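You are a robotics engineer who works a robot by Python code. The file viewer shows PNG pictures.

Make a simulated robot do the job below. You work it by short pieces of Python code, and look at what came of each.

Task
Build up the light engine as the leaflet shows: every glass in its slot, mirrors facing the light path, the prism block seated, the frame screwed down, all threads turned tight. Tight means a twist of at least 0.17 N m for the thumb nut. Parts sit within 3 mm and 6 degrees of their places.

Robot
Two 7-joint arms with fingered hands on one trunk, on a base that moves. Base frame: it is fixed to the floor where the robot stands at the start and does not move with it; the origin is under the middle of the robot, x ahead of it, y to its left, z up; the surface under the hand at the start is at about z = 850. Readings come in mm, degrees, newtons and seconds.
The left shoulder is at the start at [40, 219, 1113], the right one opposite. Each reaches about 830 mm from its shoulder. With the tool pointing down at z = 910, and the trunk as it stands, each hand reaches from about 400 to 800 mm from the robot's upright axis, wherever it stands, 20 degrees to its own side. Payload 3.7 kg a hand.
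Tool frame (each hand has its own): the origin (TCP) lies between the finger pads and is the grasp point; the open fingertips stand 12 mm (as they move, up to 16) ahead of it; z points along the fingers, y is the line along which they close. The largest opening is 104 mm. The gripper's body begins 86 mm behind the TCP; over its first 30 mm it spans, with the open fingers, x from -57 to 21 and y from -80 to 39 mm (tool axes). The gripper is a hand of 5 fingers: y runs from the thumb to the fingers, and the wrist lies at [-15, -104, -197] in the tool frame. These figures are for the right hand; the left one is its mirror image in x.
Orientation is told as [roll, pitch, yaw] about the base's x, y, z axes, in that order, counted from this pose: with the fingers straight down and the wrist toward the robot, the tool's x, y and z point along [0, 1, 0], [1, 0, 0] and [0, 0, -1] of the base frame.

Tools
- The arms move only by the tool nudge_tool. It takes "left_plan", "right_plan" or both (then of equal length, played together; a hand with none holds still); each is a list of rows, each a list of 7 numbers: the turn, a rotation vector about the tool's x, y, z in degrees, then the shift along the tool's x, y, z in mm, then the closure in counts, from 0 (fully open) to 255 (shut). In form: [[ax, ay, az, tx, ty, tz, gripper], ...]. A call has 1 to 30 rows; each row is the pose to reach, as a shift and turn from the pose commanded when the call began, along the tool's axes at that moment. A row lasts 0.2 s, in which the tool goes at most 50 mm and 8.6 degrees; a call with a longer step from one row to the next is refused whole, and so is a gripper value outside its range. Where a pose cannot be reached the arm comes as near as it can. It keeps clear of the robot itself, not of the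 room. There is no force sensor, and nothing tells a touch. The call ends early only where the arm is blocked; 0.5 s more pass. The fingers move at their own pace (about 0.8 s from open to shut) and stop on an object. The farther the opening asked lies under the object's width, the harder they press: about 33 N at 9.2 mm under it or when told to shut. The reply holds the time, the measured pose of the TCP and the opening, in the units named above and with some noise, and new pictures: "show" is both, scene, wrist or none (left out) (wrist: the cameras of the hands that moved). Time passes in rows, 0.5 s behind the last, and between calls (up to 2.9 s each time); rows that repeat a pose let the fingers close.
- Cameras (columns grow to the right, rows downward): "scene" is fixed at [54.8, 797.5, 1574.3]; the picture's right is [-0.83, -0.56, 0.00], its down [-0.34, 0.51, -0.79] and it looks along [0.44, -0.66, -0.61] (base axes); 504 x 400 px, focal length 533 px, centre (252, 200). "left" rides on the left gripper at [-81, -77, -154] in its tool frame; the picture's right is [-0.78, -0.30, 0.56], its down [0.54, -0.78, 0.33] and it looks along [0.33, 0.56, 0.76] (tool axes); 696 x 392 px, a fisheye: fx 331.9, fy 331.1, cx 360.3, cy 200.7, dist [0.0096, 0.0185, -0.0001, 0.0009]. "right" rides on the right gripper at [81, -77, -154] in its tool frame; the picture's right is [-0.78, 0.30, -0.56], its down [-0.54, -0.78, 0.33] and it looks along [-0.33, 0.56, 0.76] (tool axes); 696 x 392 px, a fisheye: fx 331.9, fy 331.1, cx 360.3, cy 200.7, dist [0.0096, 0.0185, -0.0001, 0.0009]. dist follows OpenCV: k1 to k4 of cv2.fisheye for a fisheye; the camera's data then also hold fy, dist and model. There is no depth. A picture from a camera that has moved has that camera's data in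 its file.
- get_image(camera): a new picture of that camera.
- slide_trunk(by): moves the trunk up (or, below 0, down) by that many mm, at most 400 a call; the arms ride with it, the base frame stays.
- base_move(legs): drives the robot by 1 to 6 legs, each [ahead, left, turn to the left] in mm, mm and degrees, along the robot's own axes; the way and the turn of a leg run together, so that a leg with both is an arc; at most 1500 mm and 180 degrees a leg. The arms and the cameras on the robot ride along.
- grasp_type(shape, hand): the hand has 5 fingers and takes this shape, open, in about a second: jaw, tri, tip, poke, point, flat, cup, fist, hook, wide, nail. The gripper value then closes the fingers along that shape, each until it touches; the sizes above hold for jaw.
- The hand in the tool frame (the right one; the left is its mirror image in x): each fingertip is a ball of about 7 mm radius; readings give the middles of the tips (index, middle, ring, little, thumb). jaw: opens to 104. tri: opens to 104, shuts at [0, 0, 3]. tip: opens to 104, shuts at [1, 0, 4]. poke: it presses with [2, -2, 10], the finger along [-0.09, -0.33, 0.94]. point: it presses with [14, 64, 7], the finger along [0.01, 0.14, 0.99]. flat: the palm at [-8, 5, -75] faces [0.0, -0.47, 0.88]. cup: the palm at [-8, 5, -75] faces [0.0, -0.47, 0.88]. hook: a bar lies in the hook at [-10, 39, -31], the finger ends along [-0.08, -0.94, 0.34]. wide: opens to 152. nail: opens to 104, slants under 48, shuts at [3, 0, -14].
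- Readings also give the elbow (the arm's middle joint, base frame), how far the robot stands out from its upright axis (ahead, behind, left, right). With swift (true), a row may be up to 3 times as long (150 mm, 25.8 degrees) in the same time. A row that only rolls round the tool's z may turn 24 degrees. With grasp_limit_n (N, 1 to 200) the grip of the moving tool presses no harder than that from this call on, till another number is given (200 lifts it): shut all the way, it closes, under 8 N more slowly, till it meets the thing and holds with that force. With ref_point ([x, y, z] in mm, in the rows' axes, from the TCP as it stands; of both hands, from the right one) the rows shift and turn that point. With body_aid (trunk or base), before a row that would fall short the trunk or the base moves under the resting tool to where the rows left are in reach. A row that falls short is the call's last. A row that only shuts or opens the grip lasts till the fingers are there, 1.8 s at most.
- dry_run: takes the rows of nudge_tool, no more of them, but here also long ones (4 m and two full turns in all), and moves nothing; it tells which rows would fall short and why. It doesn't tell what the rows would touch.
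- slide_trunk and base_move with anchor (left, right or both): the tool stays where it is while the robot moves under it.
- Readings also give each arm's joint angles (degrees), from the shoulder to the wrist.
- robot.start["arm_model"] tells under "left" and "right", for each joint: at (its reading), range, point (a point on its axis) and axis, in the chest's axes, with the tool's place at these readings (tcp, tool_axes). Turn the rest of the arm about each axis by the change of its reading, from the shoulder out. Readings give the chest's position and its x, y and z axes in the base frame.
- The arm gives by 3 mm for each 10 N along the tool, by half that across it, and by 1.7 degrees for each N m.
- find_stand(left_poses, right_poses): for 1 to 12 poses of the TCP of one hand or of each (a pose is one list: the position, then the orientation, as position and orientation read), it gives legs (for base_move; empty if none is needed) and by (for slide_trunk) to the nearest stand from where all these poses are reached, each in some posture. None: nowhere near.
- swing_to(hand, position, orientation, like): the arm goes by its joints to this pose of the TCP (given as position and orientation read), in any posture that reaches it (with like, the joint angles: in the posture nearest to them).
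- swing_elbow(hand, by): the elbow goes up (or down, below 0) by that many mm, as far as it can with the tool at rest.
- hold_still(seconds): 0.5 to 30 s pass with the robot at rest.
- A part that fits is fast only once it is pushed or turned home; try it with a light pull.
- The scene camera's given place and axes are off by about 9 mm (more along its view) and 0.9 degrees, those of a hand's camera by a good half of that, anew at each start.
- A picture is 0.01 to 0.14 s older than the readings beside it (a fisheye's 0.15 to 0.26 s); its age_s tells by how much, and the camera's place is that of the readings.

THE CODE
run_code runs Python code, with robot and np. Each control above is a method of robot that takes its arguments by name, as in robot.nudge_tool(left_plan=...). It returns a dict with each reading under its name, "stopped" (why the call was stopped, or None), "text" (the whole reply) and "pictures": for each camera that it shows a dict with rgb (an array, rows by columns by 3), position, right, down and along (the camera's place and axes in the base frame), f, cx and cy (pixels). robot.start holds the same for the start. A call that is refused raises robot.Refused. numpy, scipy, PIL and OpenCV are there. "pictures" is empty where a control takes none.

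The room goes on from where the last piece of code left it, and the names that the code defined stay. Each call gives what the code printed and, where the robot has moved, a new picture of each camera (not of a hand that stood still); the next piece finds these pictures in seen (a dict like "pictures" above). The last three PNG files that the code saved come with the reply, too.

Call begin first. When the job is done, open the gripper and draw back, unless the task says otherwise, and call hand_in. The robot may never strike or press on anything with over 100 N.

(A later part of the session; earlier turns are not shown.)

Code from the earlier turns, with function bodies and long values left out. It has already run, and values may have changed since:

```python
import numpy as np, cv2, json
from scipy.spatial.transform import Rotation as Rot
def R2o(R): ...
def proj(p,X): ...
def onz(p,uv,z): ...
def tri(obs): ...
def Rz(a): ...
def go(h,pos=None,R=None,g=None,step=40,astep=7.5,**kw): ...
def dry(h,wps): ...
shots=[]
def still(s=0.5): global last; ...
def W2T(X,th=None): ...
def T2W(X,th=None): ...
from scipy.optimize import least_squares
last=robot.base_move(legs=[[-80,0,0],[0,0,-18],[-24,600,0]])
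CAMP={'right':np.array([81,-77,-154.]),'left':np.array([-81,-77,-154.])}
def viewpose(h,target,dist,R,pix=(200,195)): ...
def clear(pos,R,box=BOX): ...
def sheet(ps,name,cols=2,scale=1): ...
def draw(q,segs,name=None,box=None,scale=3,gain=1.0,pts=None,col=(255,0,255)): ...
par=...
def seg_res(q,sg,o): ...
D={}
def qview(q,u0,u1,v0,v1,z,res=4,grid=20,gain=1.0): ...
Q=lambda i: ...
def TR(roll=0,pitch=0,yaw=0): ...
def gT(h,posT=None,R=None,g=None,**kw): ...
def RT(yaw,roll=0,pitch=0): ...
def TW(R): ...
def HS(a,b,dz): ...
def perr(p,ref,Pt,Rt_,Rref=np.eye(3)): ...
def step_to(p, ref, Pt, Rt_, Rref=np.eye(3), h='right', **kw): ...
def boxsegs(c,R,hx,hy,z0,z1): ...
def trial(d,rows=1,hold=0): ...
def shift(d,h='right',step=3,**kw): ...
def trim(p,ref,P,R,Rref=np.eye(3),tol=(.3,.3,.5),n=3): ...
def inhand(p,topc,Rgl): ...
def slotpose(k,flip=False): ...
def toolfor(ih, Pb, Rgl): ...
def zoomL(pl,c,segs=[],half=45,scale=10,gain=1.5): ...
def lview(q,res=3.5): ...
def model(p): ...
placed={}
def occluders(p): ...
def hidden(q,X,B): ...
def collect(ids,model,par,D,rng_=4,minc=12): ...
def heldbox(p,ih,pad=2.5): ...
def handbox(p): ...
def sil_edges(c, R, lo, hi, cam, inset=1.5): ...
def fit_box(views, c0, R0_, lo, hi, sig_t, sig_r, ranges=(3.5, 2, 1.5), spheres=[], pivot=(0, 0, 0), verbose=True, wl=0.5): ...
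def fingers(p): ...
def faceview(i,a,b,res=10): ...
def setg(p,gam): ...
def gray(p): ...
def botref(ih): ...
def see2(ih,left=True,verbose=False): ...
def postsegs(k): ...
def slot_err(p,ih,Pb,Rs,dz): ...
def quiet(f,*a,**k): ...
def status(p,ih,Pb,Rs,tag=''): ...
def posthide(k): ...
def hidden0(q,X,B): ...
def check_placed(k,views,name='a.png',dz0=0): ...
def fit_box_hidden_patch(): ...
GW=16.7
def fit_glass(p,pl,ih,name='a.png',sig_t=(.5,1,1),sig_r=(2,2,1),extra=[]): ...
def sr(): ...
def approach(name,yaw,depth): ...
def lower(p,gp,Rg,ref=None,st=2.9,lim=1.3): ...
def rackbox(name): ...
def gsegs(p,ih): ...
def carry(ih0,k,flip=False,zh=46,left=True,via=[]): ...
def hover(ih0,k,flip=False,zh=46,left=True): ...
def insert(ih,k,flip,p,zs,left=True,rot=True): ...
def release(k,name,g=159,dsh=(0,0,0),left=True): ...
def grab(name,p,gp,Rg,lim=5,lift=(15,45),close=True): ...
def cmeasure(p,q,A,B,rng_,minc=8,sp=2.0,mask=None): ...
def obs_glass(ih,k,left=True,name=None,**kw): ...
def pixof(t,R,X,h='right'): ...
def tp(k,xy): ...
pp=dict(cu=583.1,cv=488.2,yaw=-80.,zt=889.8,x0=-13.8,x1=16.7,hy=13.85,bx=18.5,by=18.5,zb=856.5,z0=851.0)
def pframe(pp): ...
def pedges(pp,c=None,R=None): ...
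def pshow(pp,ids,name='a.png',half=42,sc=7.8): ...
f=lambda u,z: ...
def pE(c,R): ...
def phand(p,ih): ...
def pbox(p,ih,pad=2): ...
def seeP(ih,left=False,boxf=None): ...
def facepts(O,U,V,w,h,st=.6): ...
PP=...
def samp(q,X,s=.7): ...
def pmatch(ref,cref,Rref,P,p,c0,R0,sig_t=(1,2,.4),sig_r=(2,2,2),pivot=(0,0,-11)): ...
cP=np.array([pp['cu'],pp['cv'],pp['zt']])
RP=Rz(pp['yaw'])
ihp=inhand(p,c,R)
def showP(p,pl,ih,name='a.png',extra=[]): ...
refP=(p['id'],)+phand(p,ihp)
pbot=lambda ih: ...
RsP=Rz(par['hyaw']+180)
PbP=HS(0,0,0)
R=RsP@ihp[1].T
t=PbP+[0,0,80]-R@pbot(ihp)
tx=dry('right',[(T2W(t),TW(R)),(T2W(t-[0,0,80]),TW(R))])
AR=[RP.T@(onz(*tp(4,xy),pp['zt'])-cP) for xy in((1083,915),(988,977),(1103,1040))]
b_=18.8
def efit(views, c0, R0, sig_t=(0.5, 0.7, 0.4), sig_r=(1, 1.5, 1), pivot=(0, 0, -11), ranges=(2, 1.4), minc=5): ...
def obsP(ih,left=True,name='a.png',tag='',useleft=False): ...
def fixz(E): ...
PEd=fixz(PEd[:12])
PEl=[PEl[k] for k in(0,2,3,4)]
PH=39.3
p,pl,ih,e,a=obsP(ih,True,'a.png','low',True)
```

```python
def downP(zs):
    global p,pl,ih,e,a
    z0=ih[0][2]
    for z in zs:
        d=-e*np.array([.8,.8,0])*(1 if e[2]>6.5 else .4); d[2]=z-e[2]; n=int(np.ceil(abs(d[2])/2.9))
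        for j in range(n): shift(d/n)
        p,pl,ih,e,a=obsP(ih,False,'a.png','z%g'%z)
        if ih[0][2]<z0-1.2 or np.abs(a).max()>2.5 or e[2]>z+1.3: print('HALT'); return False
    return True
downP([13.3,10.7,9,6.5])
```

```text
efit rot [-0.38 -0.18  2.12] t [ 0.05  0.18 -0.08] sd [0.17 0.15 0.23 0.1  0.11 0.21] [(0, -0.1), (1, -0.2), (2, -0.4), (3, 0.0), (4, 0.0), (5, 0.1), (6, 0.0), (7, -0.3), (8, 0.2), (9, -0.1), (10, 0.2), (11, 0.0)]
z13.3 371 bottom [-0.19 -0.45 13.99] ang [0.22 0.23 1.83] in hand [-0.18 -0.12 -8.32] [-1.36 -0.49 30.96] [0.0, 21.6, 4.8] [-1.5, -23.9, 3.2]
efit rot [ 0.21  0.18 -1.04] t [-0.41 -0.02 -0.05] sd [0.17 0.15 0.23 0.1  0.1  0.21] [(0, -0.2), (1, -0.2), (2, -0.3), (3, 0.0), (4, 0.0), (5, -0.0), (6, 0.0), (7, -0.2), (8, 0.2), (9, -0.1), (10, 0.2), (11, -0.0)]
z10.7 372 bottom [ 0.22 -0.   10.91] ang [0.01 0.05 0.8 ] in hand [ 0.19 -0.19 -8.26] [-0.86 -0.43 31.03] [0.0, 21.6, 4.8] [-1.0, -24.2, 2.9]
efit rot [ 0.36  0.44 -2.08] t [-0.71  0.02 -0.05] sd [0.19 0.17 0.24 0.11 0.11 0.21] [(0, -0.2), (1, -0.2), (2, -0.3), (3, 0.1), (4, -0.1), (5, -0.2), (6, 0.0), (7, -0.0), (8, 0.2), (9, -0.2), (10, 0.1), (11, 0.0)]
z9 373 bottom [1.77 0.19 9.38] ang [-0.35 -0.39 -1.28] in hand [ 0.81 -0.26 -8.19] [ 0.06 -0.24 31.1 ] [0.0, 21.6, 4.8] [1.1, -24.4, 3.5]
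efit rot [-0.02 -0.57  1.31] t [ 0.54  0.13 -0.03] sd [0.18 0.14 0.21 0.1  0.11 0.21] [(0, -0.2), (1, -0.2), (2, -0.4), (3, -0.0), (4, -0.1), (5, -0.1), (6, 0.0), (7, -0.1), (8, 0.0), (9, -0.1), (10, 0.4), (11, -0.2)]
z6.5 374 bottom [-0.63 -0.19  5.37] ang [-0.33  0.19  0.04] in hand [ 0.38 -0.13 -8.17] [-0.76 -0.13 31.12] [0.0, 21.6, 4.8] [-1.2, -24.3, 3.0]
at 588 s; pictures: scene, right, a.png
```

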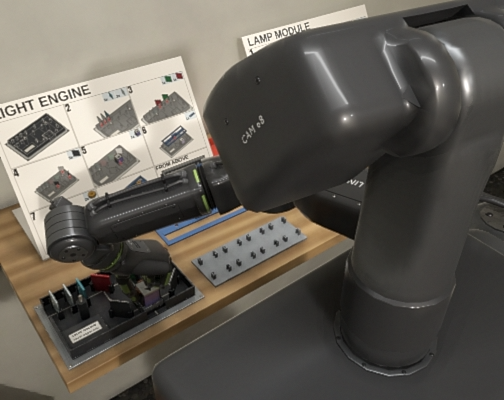

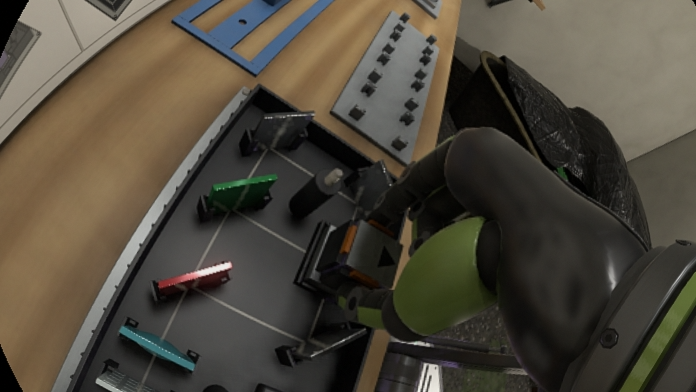

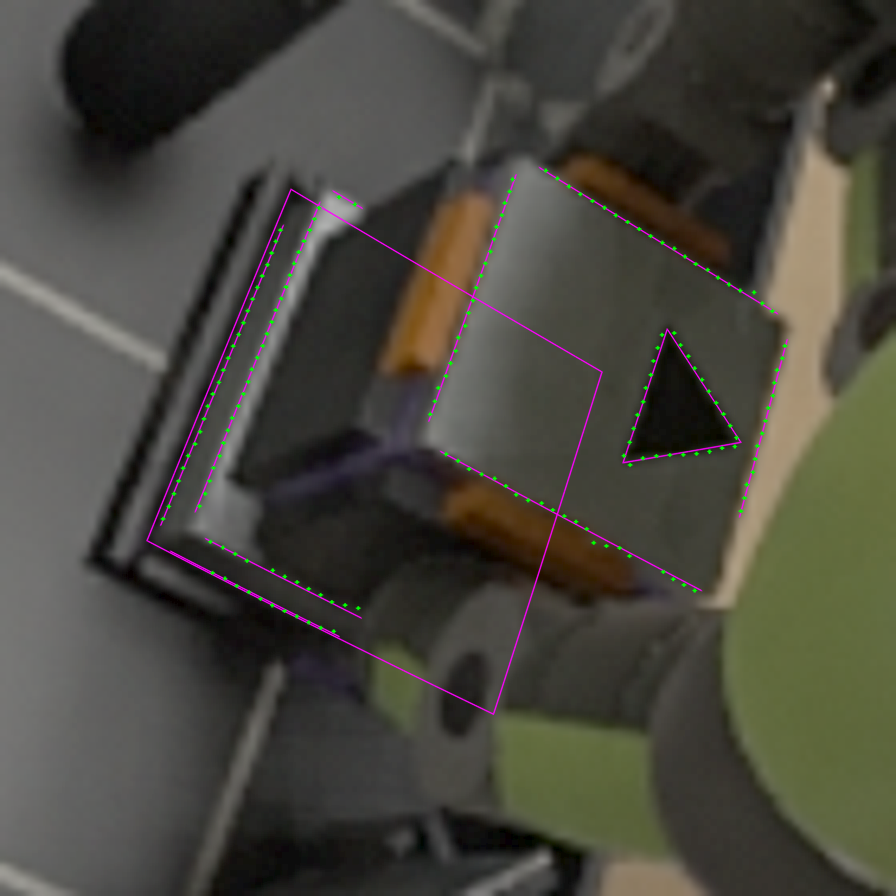

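```python
downP([2.7,0.0,-0.8])
```

```text
efit rot [0.2  1.03 0.6 ] t [ 0.27  0.12 -0.05] sd [0.2  0.18 0.23 0.1  0.11 0.21] [(0, -0.1), (1, -0.2), (2, -0.3), (3, -0.0), (4, -0.0), (5, 0.0), (6, 0.0), (7, -0.0), (8, 1.4), (9, -0.1), (10, 0.5), (11, -0.2)]
z2.7 375 bottom [-0.54 -0.12  3.22] ang [-0.54 -0.84  0.59] in hand [-0.09 -0.05 -8.12] [-0.53  0.08 31.17] [0.0, 21.6, 4.8] [-1.2, -24.3, 3.0]
efit rot [-0.   -0.59 -0.42] t [-0.26  0.07  0.06] sd [0.24 0.14 0.22 0.11 0.13 0.22] [(0, -0.2), (1, -0.3), (2, -0.5), (3, -0.0), (4, 0.0), (5, -0.0), (6, -0.0), (7, -0.1), (8, 0.1), (9, 0.8), (10, -0.2), (11, -0.0)]
z0 376 bottom [-0.56  0.06 -0.1 ] ang [-0.56 -0.25  0.21] in hand [ 0.28  0.01 -8.18] [-0.55  0.15 31.11] [0.0, 21.6, 4.8] [0.4, -23.9, 3.5]
efit rot [ 0.14 -0.1  -0.02] t [0.37 0.15 0.34] sd [0.27 0.14 0.23 0.11 0.13 0.22] [(0, -0.1), (1, -0.2), (2, -0.4), (3, -0.0), (4, 0.0), (5, 0.0), (6, -0.1), (7, -0.1), (8, 0.1), (9, 0.9), (10, -0.0), (11, -0.3)]
z-0.8 377 bottom [-0.6  -0.04 -0.18] ang [-0.71 -0.16  0.18] in hand [-0.06  0.14 -8.53] [-0.97  0.37 30.76] [0.0, 21.6, 4.8] [-0.2, -24.1, 2.8]
at 593 s; pictures: scene, right, a.png
```

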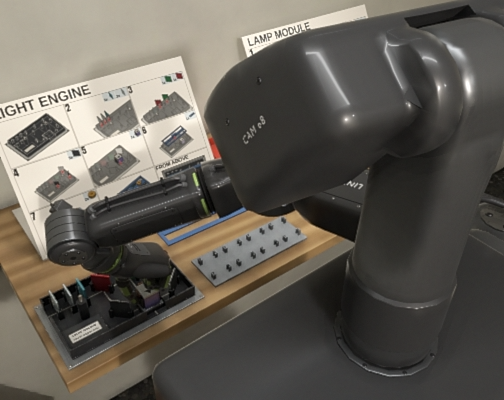

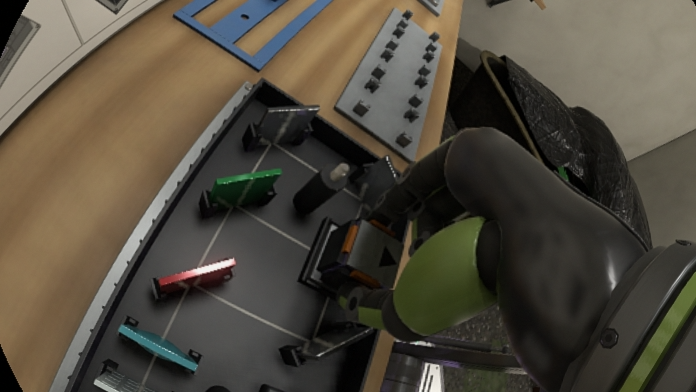

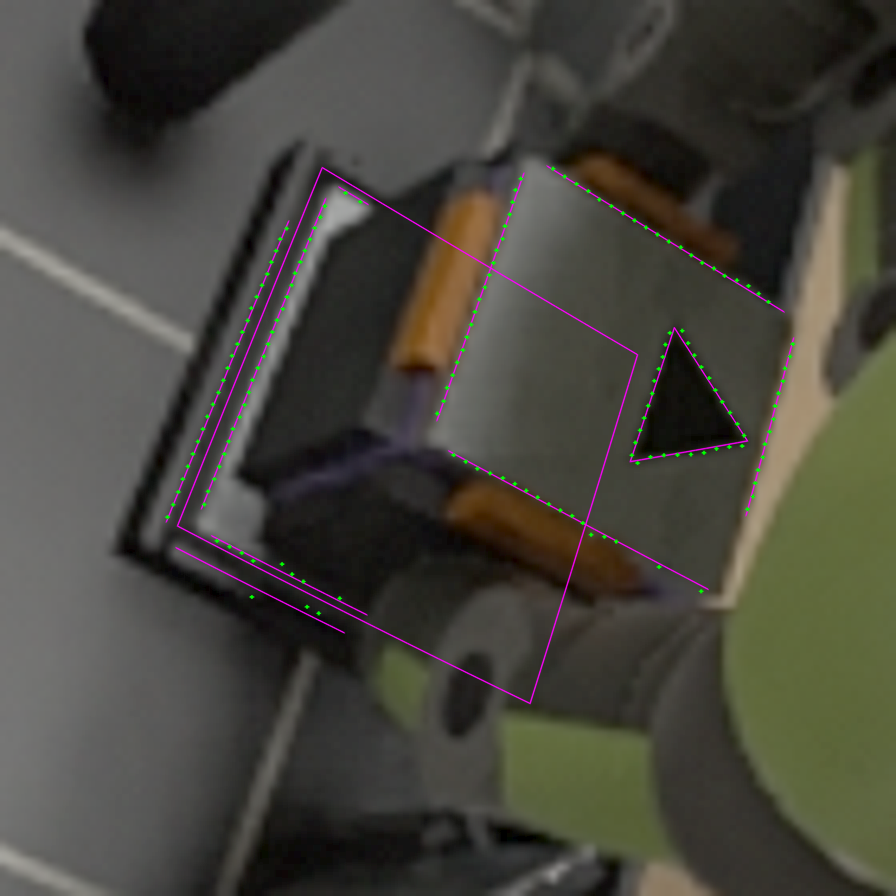

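```python
go('right',g=157,verbose=False); still(1.0); print(last['right_opening'],last['right_fingertips'][0],last['right_fingertips'][4])
for j in range(7): shift([0,0,2.9])
shift([0,0,25],step=8)
_occ=occluders
def occluders(p):
    return _occ(p)+([(HS(0,0,20),np.eye(3),np.array([20,20,21.]))] if p['id' ]>377 else []) if 'id' in p else _occ(p)
p,pl=see2(None,True)
c,R,pts=efit([(p,PEd[:8],1)],PbP+[0,0,PH],RsP,sig_t=(1,1,1)); print(c-PbP,R2o(R) if False else np.degrees(Rot.from_matrix(R@RsP.T).as_rotvec()))
q=Q(p['id']); cc=proj(q,c-[0,0,20]).astype(int); draw(q,[(c+R@A,c+R@B) for A,B in PEd[:8]],'a.png',(cc[0]-70,cc[1]-70,cc[0]+70,cc[1]+70),6.4,1.6,pts[p['id']]);
```

```text
39.2 [0.3, 26.7, 4.1] [0.0, -27.7, 2.6]
efit rot [0.11 0.24 0.12] t [ 0.59 -0.6   0.12] sd [0.61 0.24 0.33 0.18 0.27 0.5 ] [(0, -0.0), (1, -0.3), (2, -0.2), (3, -0.0), (4, -0.1), (5, 0.1), (6, -0.1), (7, 0.0)]
[-0.63838823  0.62063469 39.41882138] [-0.11174894 -0.2412294   0.12366763]
at 600 s; pictures: scene, right, a.png
```

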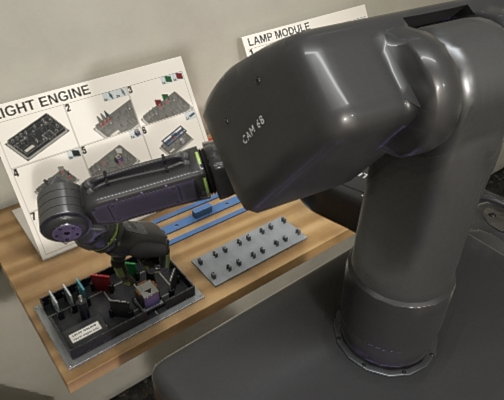

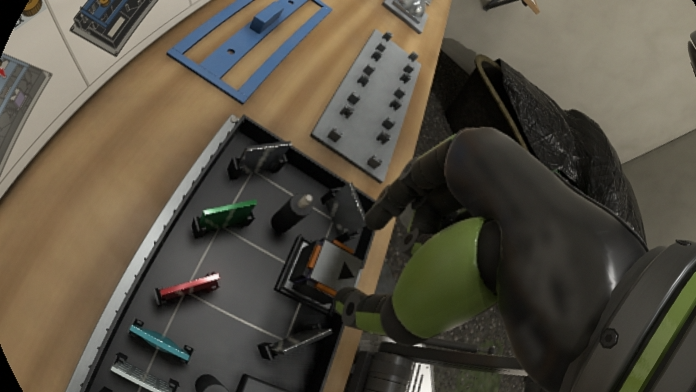

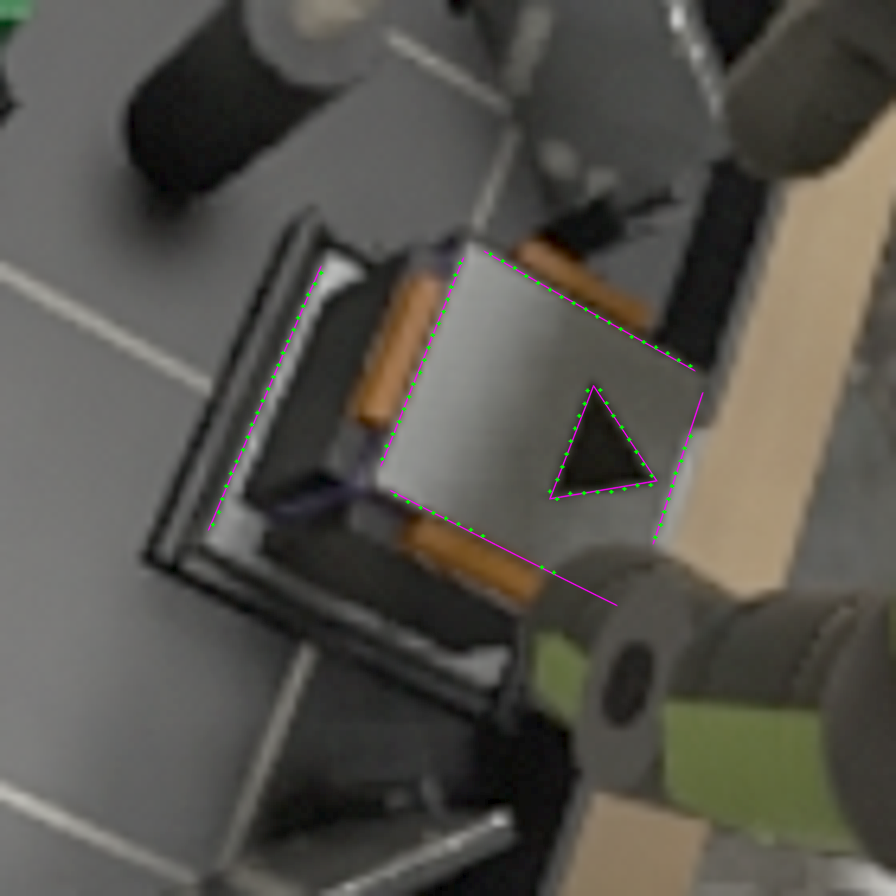

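```python
shift([0,0,60],step=15)
OV=[]
for R_,dist,pix in [(TR(0,0,-30),270,(220,200)),(TR(0,-25,0),270,(220,190)),(TR(0,-35,35),270,(230,190)),(TR(0,-20,70),270,(230,190))]:
    pos=viewpose('right',T2W(HS(45,40,30)),dist,R_,pix); print(W2T(pos).round(),clear(pos,R_),W2T(pos+R_@CAMP['right']).round(),dry('right',[(pos,R_)])[:60])
```

```text
[380. 518. 983.] (np.float64(208.0), np.float64(972.0)) [ 354.  627. 1137.] every row is in reach
right fingertips at the last pose, as 
[377. 489. 958.] (np.float64(218.0), np.float64(919.0)) [ 242.  570. 1065.] every row is in reach
right fingertips at the last pose, as 
[426. 463. 941.] (np.float64(157.0), np.float64(893.0)) [ 255.  443. 1023.] every row is in reach
right fingertips at the last pose, as 
[501. 488. 961.] (np.float64(98.0), np.float64(927.0)) [ 382.  398. 1079.] every row is in reach
right fingertips at the last pose, as
at 602 s; pictures: scene, right
```

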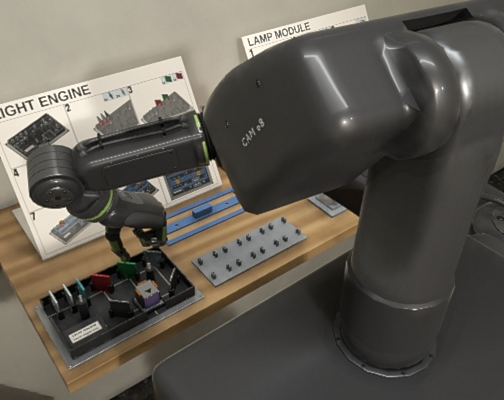

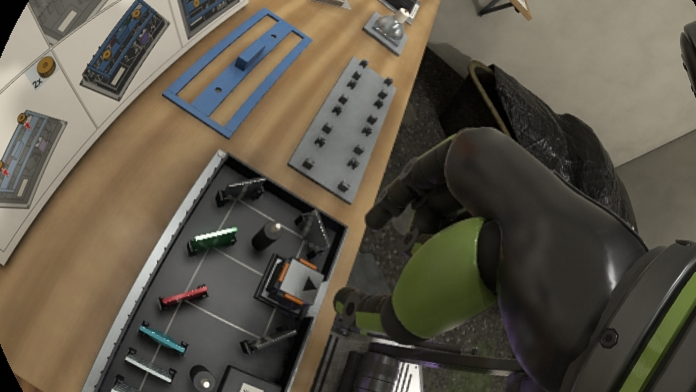

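```python
for R_,t in [(TR(0,0,-30),(380,518,983)),(TR(0,-25,0),(377,489,965)),(TR(0,-35,35),(420,460,955)),(TR(0,-20,70),(495,485,965))]:
    gT('right',np.array(t,float),R_,step=20,astep=6); p=sr(); OV.append(p['id']); print(last['right_joint angles'],D[p['id']].round(2))
def topsegs(h=40):
    S=[]
    for k in placed:
        Pb,Rs=slotpose(k); S+=boxsegs(Pb,Rs,1.5,GW,h,h)[:4]
    return S
for n,pair in(('a.png',OV[:2]),('b.png',OV[2:])):
    ims=[]
    for i in pair:
        q=Q(i); uv=proj(q,np.array([HS(a,b,z) for a in(-15,95) for b in(-70,145) for z in(10,42)])); lo=np.maximum(uv.min(0),0).astype(int); hi=uv.max(0).astype(int)
        sc=min(990/(hi[0]-lo[0]),1100/(hi[1]-lo[1])); ims.append(draw(q,topsegs(),None,(*lo,*hi),sc,1.5))
    sheet(ims,n,2)
```

```text
right t 604.3 pos [525.4 370.4 983.5] ori [-0.1, -0.3, -48.3] open 39.2 err [0.1 0.5 0.5] [-0.3 -0.1  0.3]
[103.9, 15.4, -111.6, 104.9, 66.0, -88.4, 122.6] [-0.08 -0.08 -0.11  0.31  1.6  -0.83]
right t 606.9 pos [511.9 343.4 966.6] ori [0.0, -24.8, -18.5] open 39.2 err [-1.3  0.1  1.6] [0.1 0.2 0.1]
[101.9, 24.7, -128.0, 126.5, 18.6, -84.3, 124.4] [-0.11 -0.15 -0.16  0.63  1.26 -0.48]
right t 609.5 pos [543.9 301.4 956.5] ori [0.0, -34.9, 16.6] open 39.2 err [-0.8 -0.7  1.5] [-0.   0.1  0.2]
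[88.4, 53.1, -119.5, 115.0, -26.1, -30.4, 113.4] [-0.14 -0.11 -0.19 -1.05  0.92 -0.96]
right t 611.9 pos [624.9 303.3 963.8] ori [0.2, -19.7, 51.2] open 39.2 err [ 1.1  1.4 -1.2] [-0.1  0.3 -0.1]
[89.5, 35.3, -107.7, 70.2, -27.9, 35.2, 108.5] [-0.09 -0.03 -0.19 -0.28  0.36  0.09]
at 613 s; pictures: scene, right, a.png, b.png
```

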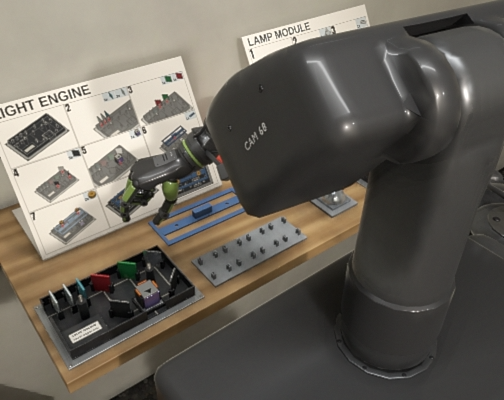

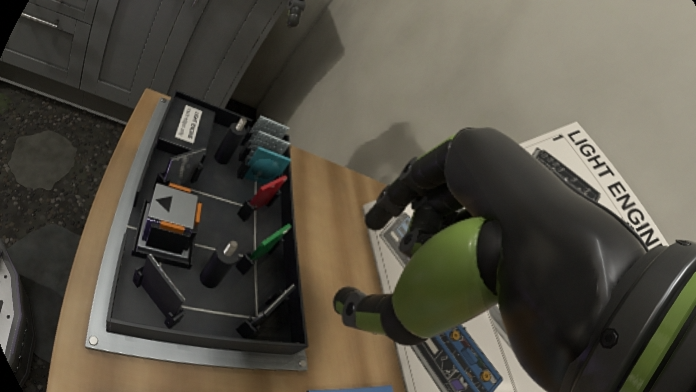

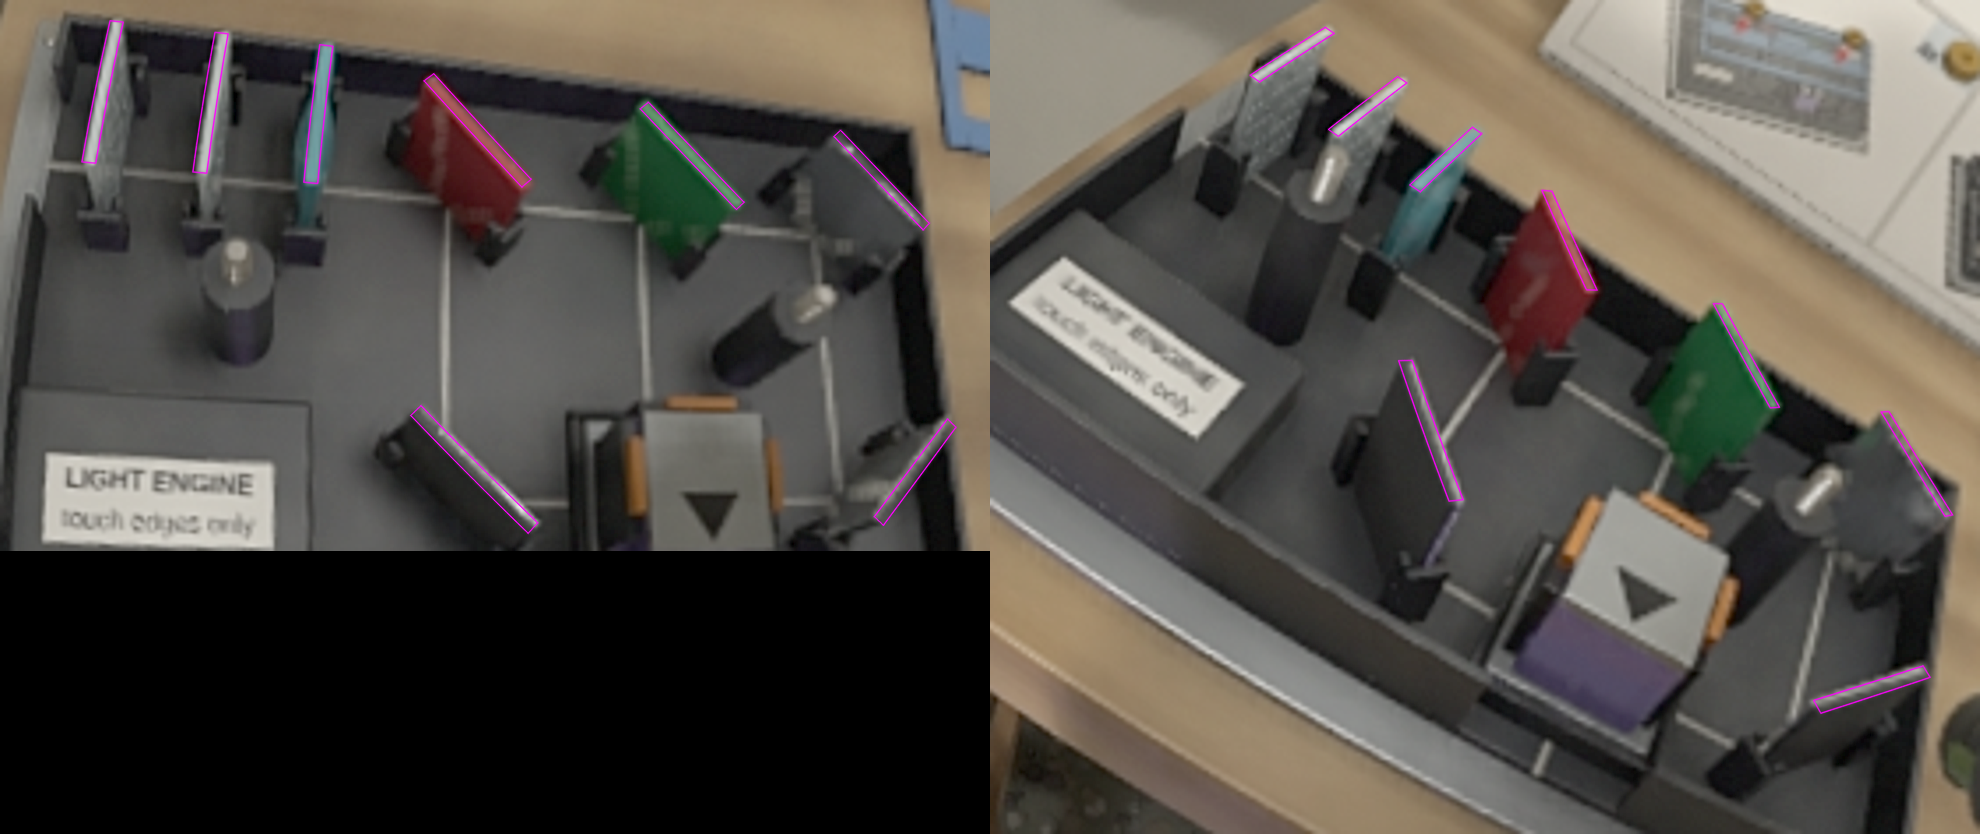

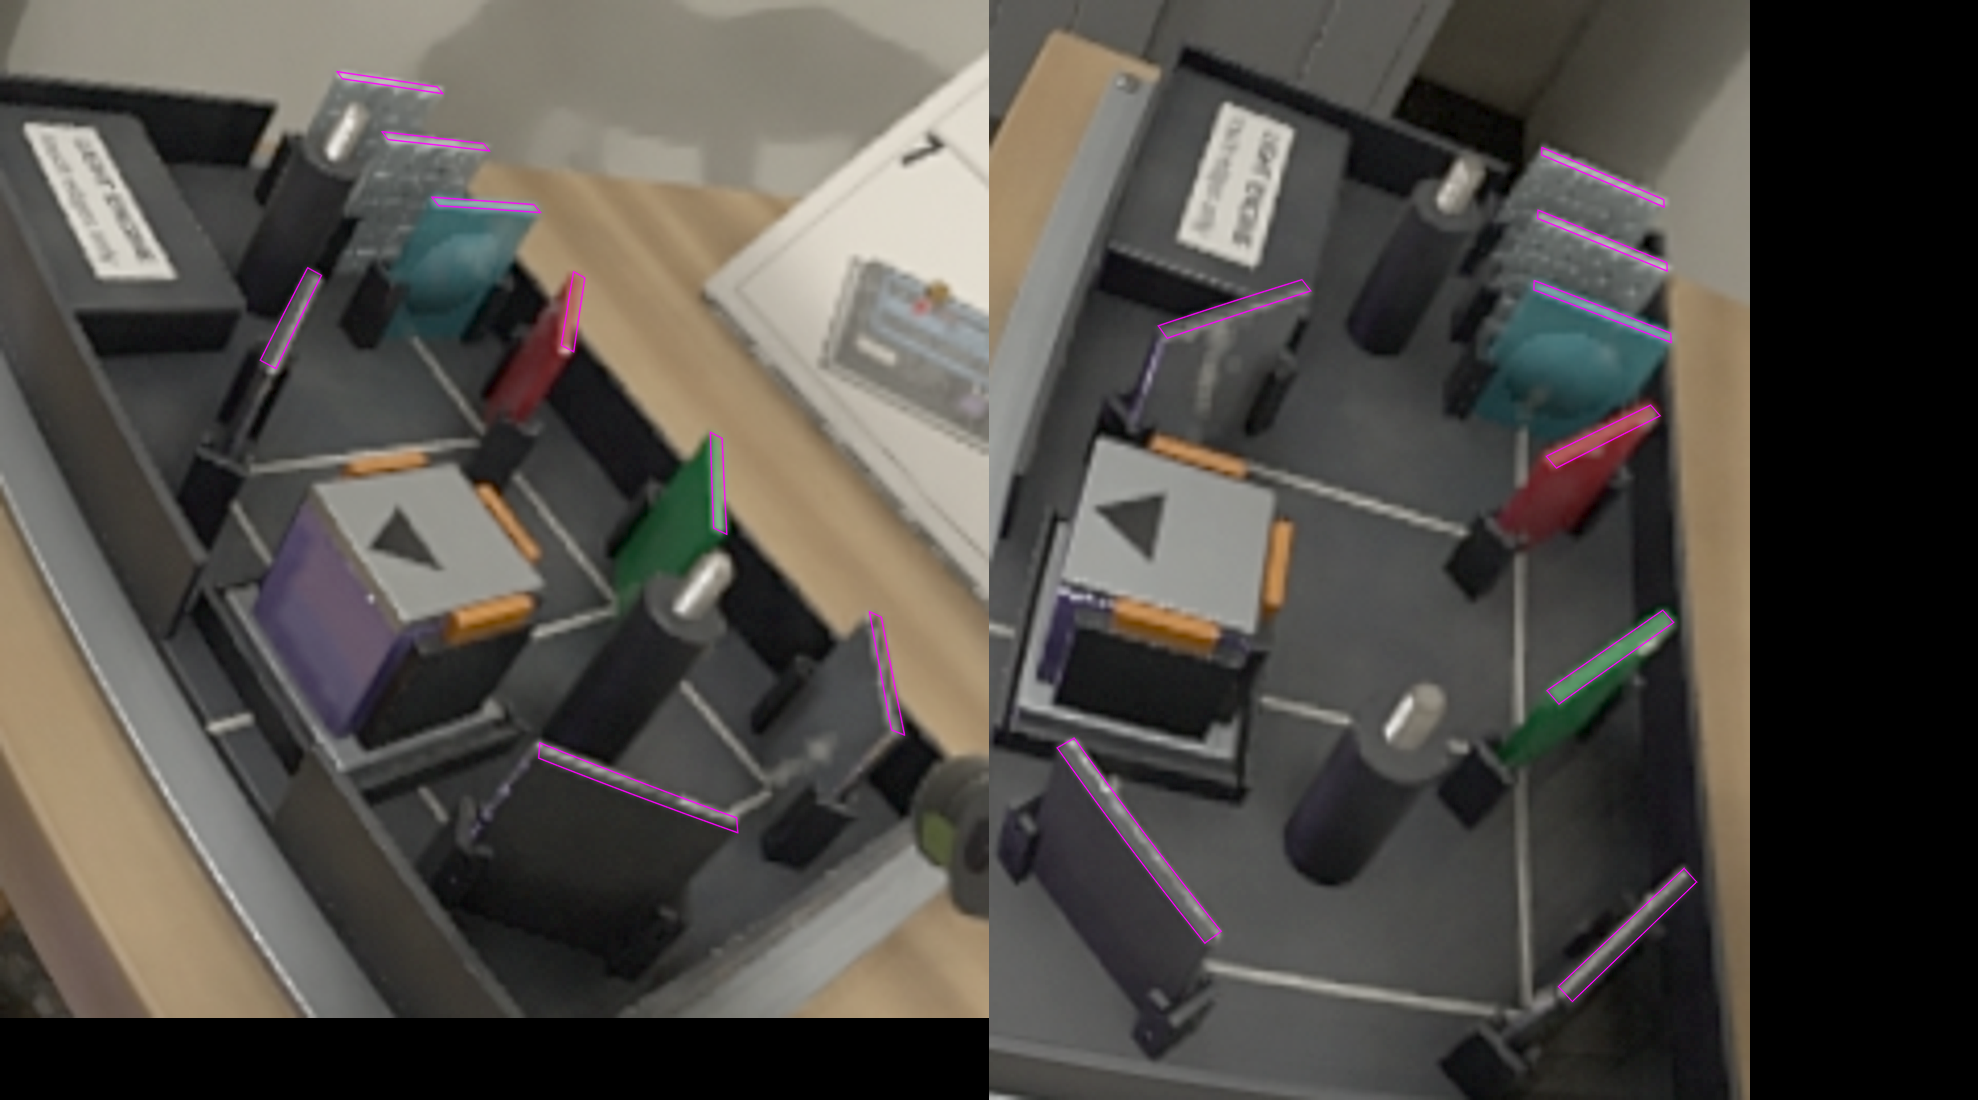

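```python
for R_,t in [(TR(0,-35,35),(420,460,960)),(TR(0,-25,0),(377,489,970)),(TR(0,0,-30),(420,440,983))]:
    gT('right',np.array(t,float),R_,step=25,astep=7); print(last['right_joint angles'])
X=np.array([559,323,860.]); FV=[]
for yaw,t in [(-60,(505,270,935)),(-20,(515,260,935)),(20,(530,255,935)),(60,(550,275,945))]:
    t=np.array(t,float); print(yaw,t,pixof(t,RT(yaw),X),clear(T2W(t),TR(0,0,yaw)),dry('right',[(T2W(t),TR(0,0,yaw))])[:30])
```

```text
right t 615.0 pos [543.5 302.3 958.6] ori [-0.2, -34.9, 16.6] open 39.2 err [-1.2  0.2 -1.4] [-0.2  0.   0.1]
[92.2, 52.4, -122.8, 115.8, -25.8, -31.3, 115.1]
right t 617.3 pos [514.1 342.5 969.2] ori [0.1, -24.9, -18.5] open 39.2 err [ 0.9 -0.8 -0.8] [0.1 0.1 0.1]
[93.8, 30.2, -117.7, 126.8, 15.8, -87.3, 114.1]
right t 619.1 pos [537.9 281.9 982.1] ori [0.2, 0.0, -48.4] open 39.2 err [-0.4 -1.3 -0.9] [ 0.1 -0.1  0.2]
[97.5, 30.0, -105.0, 104.7, 57.6, -88.2, 108.8]
-60 [505. 270. 935.] (array([207., 252.]), np.float64(236.0), array([ 537.,  377., 1089.])) (np.float64(91.0), np.float64(924.0)) every row is in reach
right fi
-20 [515. 260. 935.] (array([232., 207.]), np.float64(249.0), array([ 470.,  362., 1089.])) (np.float64(64.0), np.float64(924.0)) every row is in reach
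right fi
20 [530. 255. 935.] (array([272., 190.]), np.float64(263.0), array([ 430.,  305., 1089.])) (np.float64(40.0), np.float64(924.0)) every row is in reach
right fi
60 [550. 275. 945.] (array([304., 223.]), np.float64(277.0), array([ 441.,  249., 1099.])) (np.float64(29.0), np.float64(934.0)) every row is in reach
right fi
at 619 s; pictures: scene, right
```

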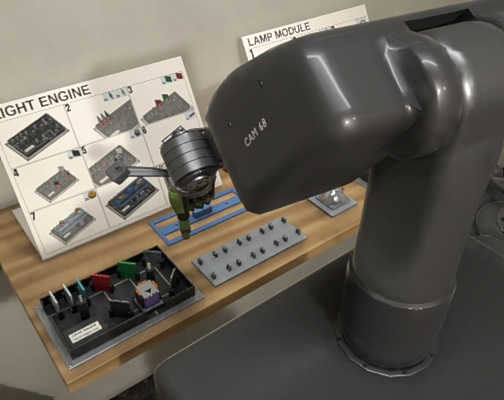

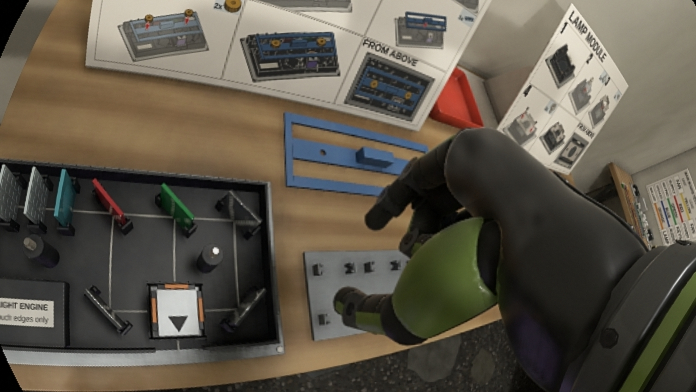

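```python
for yaw,t in [(-60,(505,270,940)),(-20,(515,260,935)),(20,(525,255,935)),(60,(540,270,945))]:
    gT('right',np.array(t,float),TR(0,0,yaw),step=20,astep=6); p=sr(); FV.append(p['id']); print(last['right_joint angles'],D[p['id']].round(2))
sheet([qview(Q(i),505,615,205,440,854.5,4.2,20,1.2) for i in FV],'a.png',2)
ims=[]
for i in FV:
    q=Q(i); c=proj(q,np.array([559,323,862.])).astype(int); ims.append(draw(q,[],None,(c[0]-55,c[1]-55,c[0]+55,c[1]+55),7,1.3))
sheet(ims,'b.png',2); print(FV)
```

```text
right t 621.6 pos [565.6  92.6 939.7] ori [-0.2, 0.2, -78.7] open 39.2 err [ 0.9 -2.4 -0.3] [ 0.2  0.2 -0.1]
[90.4, 35.1, -104.9, 75.5, 57.7, -85.1, 106.9] [-0.15  0.05 -0.3   0.85  0.91 -0.14]
right t 624.6 pos [571.3  80.8 934.4] ori [-0.1, 0.1, -38.5] open 39.2 err [ 0.3 -1.5 -0.6] [-0.   0.1  0.1]
[91.1, 46.6, -106.9, 82.9, 56.2, -57.7, 72.1] [-0.03 -0.09 -0.08 -0.71  0.87  0.69]
right t 627.1 pos [578.2  73.9 934.4] ori [-0.1, 0.0, 1.4] open 39.2 err [-0.7 -0.5 -0.6] [-0.1 -0.  -0. ]
[87.2, 50.1, -101.5, 71.7, 90.0, -39.4, 4.0] [-0.    0.03 -0.14 -0.12  0.43  1.39]
right t 629.8 pos [598.7  84.  945.2] ori [0.1, -0.1, 41.6] open 39.2 err [0.8 0.2 0.2] [ 0.1 -0.   0.2]
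[80.2, 34.6, -82.2, 35.6, 117.5, -67.2, -67.1] [-0.06  0.05 -0.05 -0.2  -0.25  0.52]
[384, 385, 386, 387]
at 630 s; pictures: scene, right, a.png, b.png
```

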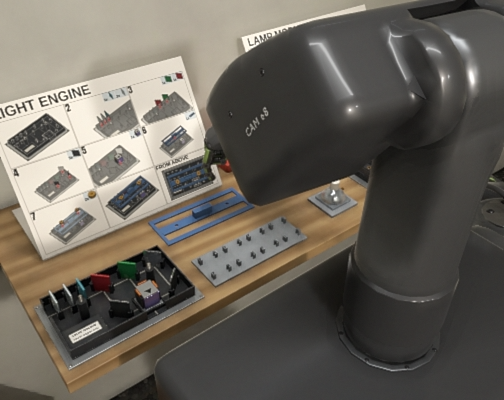

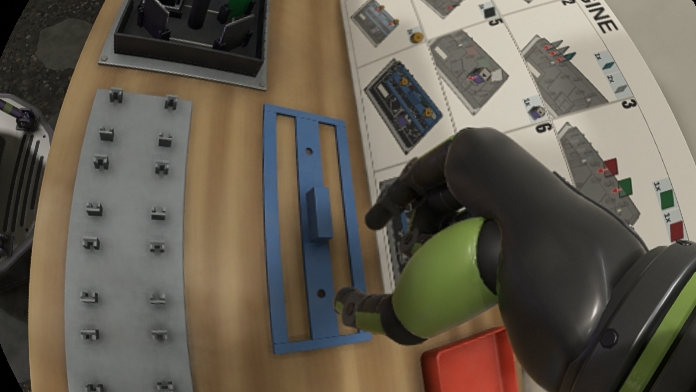

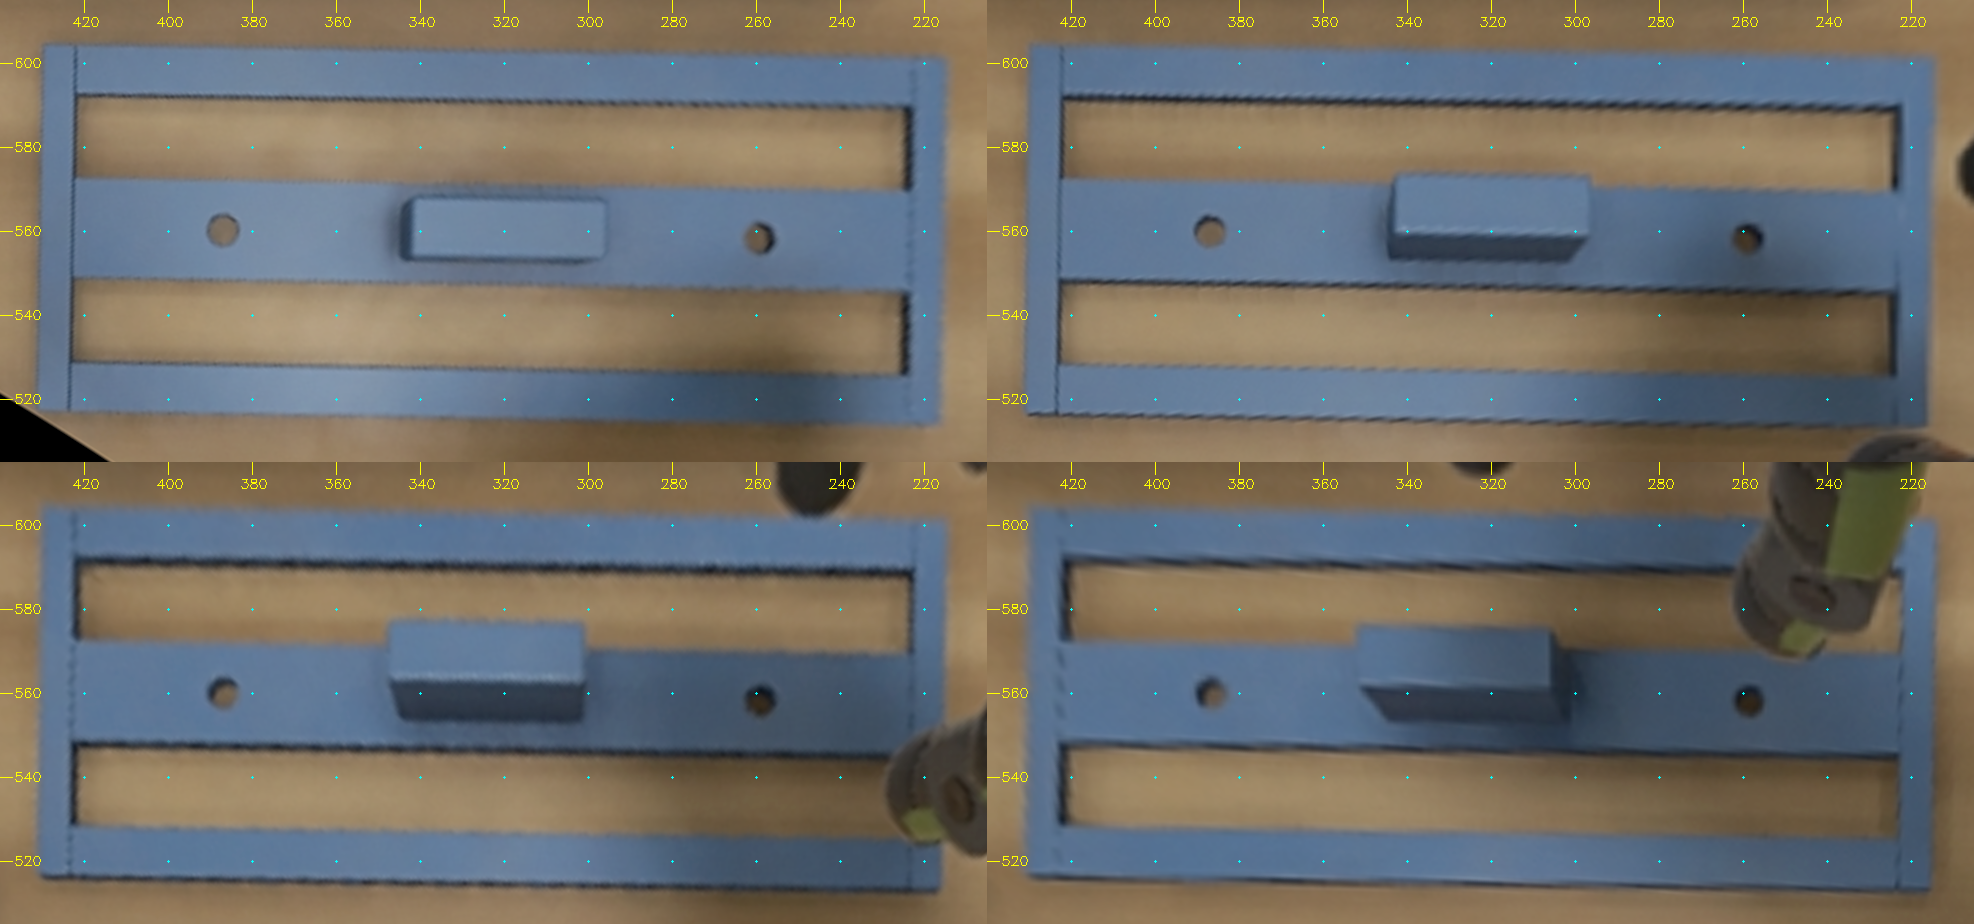

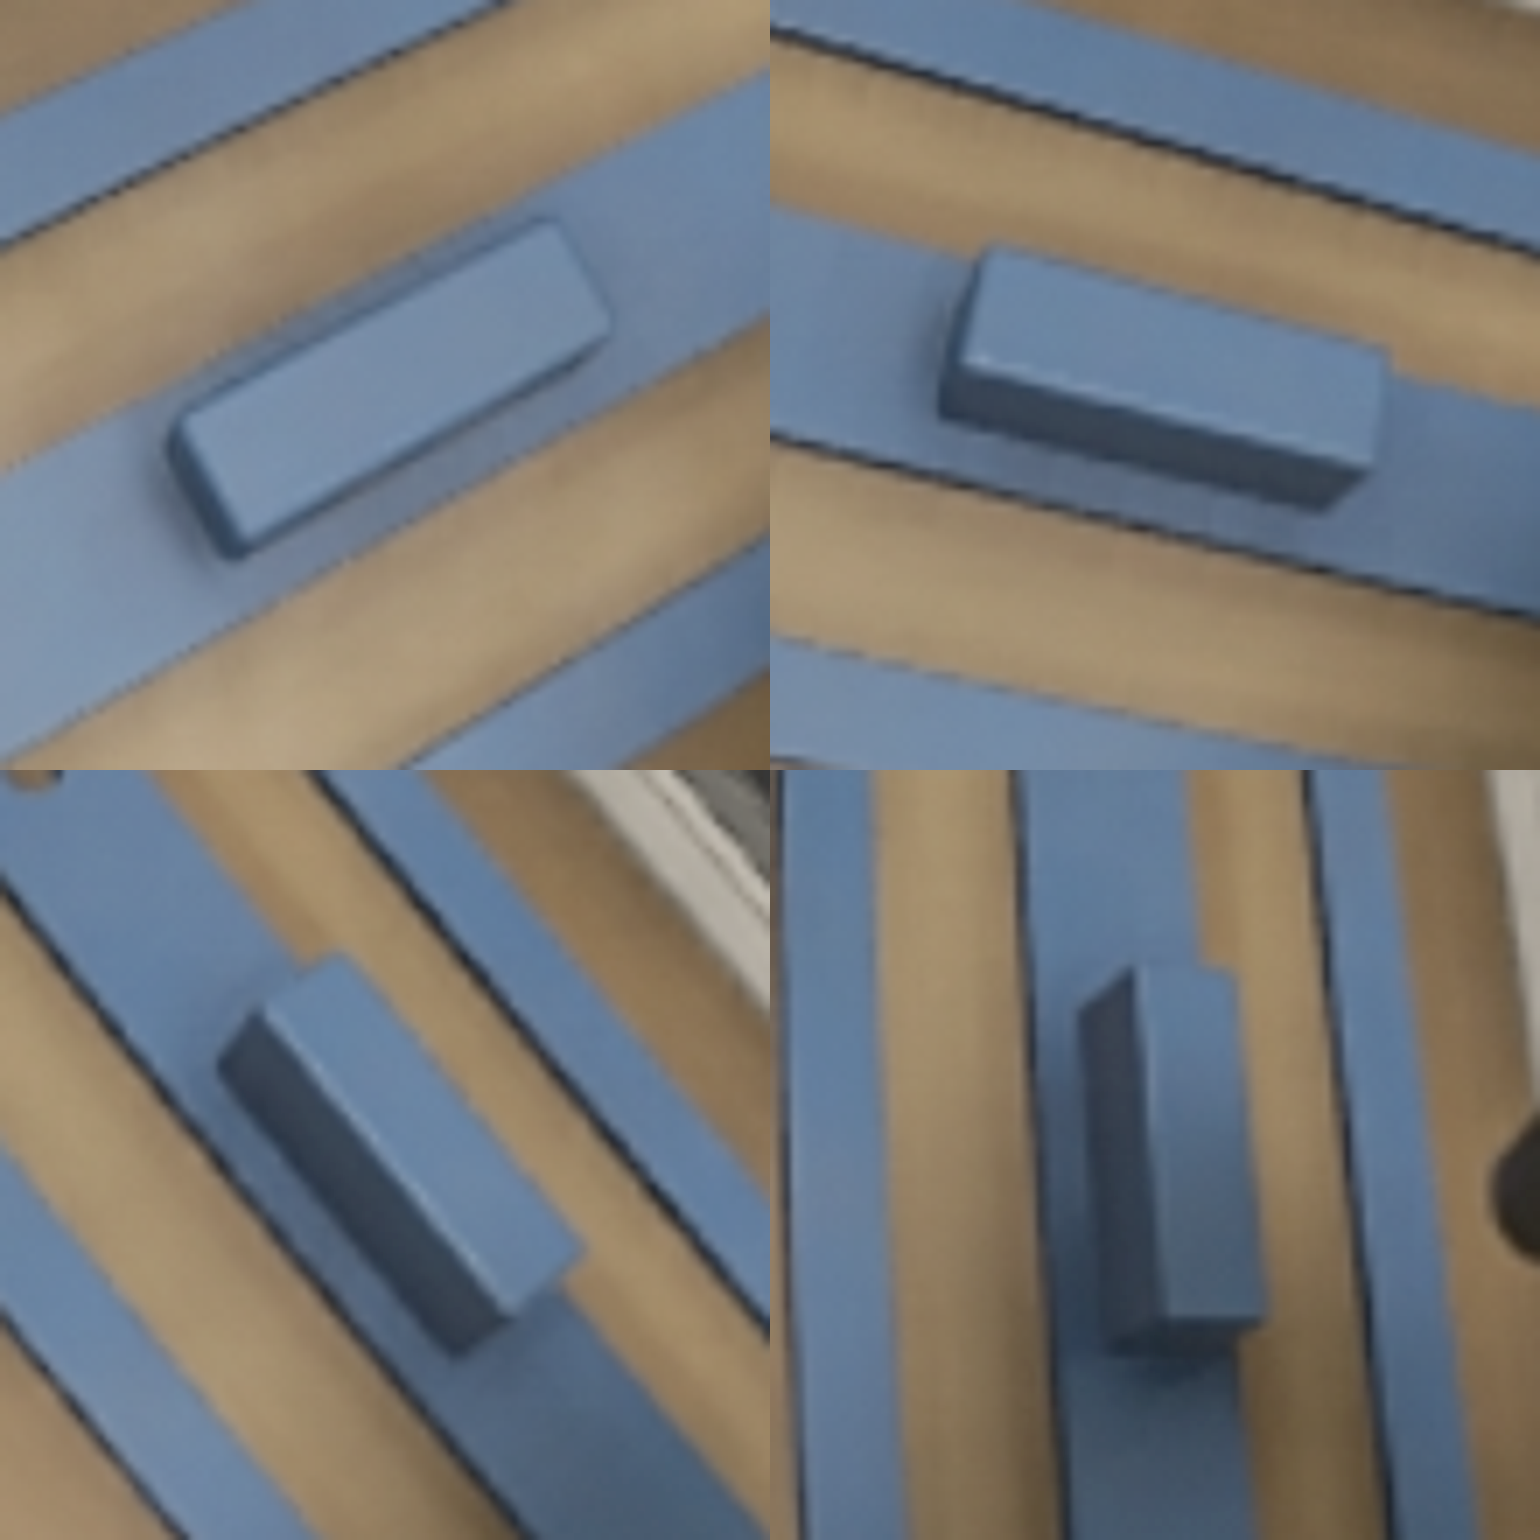

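```python
def tf(k,xy):
    q=Q(FV[k]); c=proj(q,np.array([559,323,862.])).astype(int)
    return q,(np.array(xy,float)-[770*(k%2),770*(k//2)]+.5)/7-.5+c-55
for n,o in {'nearL':[(0,(240,548)),(1,(958,362)),(2,(256,1005)),(3,(1135,962))],'nearR':[(0,(616,330)),(1,(1378,472)),(2,(508,1320)),(3,(1165,1322))],'farR':[(0,(548,212)),(1,(1395,350)),(2,(590,1250)),(3,(1268,1322))],'farL':[(0,(178,415)),(1,(988,242)),(2,(337,948))],'botL':[(1,(938,415)),(2,(215,1068)),(3,(1078,1015))],'botR':[(1,(1320,513)),(2,(455,1360)),(3,(1110,1352))]}.items():
    X,r=tri([tf(*a) for a in o]); print(n,X.round(1),r)
def circle_pts(c,r,R=np.eye(3),n=24): a=np.arange(n+1)*2*np.pi/n; return np.array(c)+np.c_[r*np.cos(a),r*np.sin(a),0*a]@R.T
def circ(c,r,R=np.eye(3),n=24): P=circle_pts(c,r,R,n); return list(zip(P[:-1],P[1:]))
ims=[]
for c in([560.25,387.0],[558.3,259.0]):
    for i in FV: ims.append(qview(Q(i),c[0]-8,c[0]+8,c[1]-8,c[1]+8,854.5,25,0,1.2)); cv2.circle(ims[-1],(200,200),int(3.7*25),(255,0,255),1)
sheet(ims,'a.png',4)
ims=[]
for b in(102,-26):
    for i in OV:
        q=Q(i); c=proj(q,HS(38,b,46)).astype(int); ims.append(draw(q,circ(HS(38,b,40),7.5)+circ(HS(38,b,52.5),3)+circ(HS(38,b,40),3),None,(c[0]-20,c[1]-20,c[0]+20,c[1]+20),12,1.3))
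sheet(ims,'b.png',4)
```

```text
nearL [553.3 344.9 870.8] [[0.2, -0.9], [-0.1, 0.1], [-0.3, 0.1], [-0.1, -0.4]]
nearR [552.7 301.3 870.4] [[0.6, -0.6], [-0.7, -0.3], [-0.1, 0.1], [-0.2, -0.1]]
farR [566.  301.3 871. ] [[0.7, -0.5], [-0.7, -0.2], [-0.3, 0.1], [0.2, 0.0]]
farL [565.9 344.5 871.9] [[-0.2, 0.5], [-0.1, 0.1], [0.5, 0.1]]
botL [553.8 344.4 854.2] [[-0.1, -0.1], [-0.1, 0.4], [0.2, -0.2]]
botR [553.2 301.7 854.4] [[0.5, -0.6], [-0.3, 0.1], [-0.4, -0.1]]
at 630 s; pictures: a.png, b.png
```

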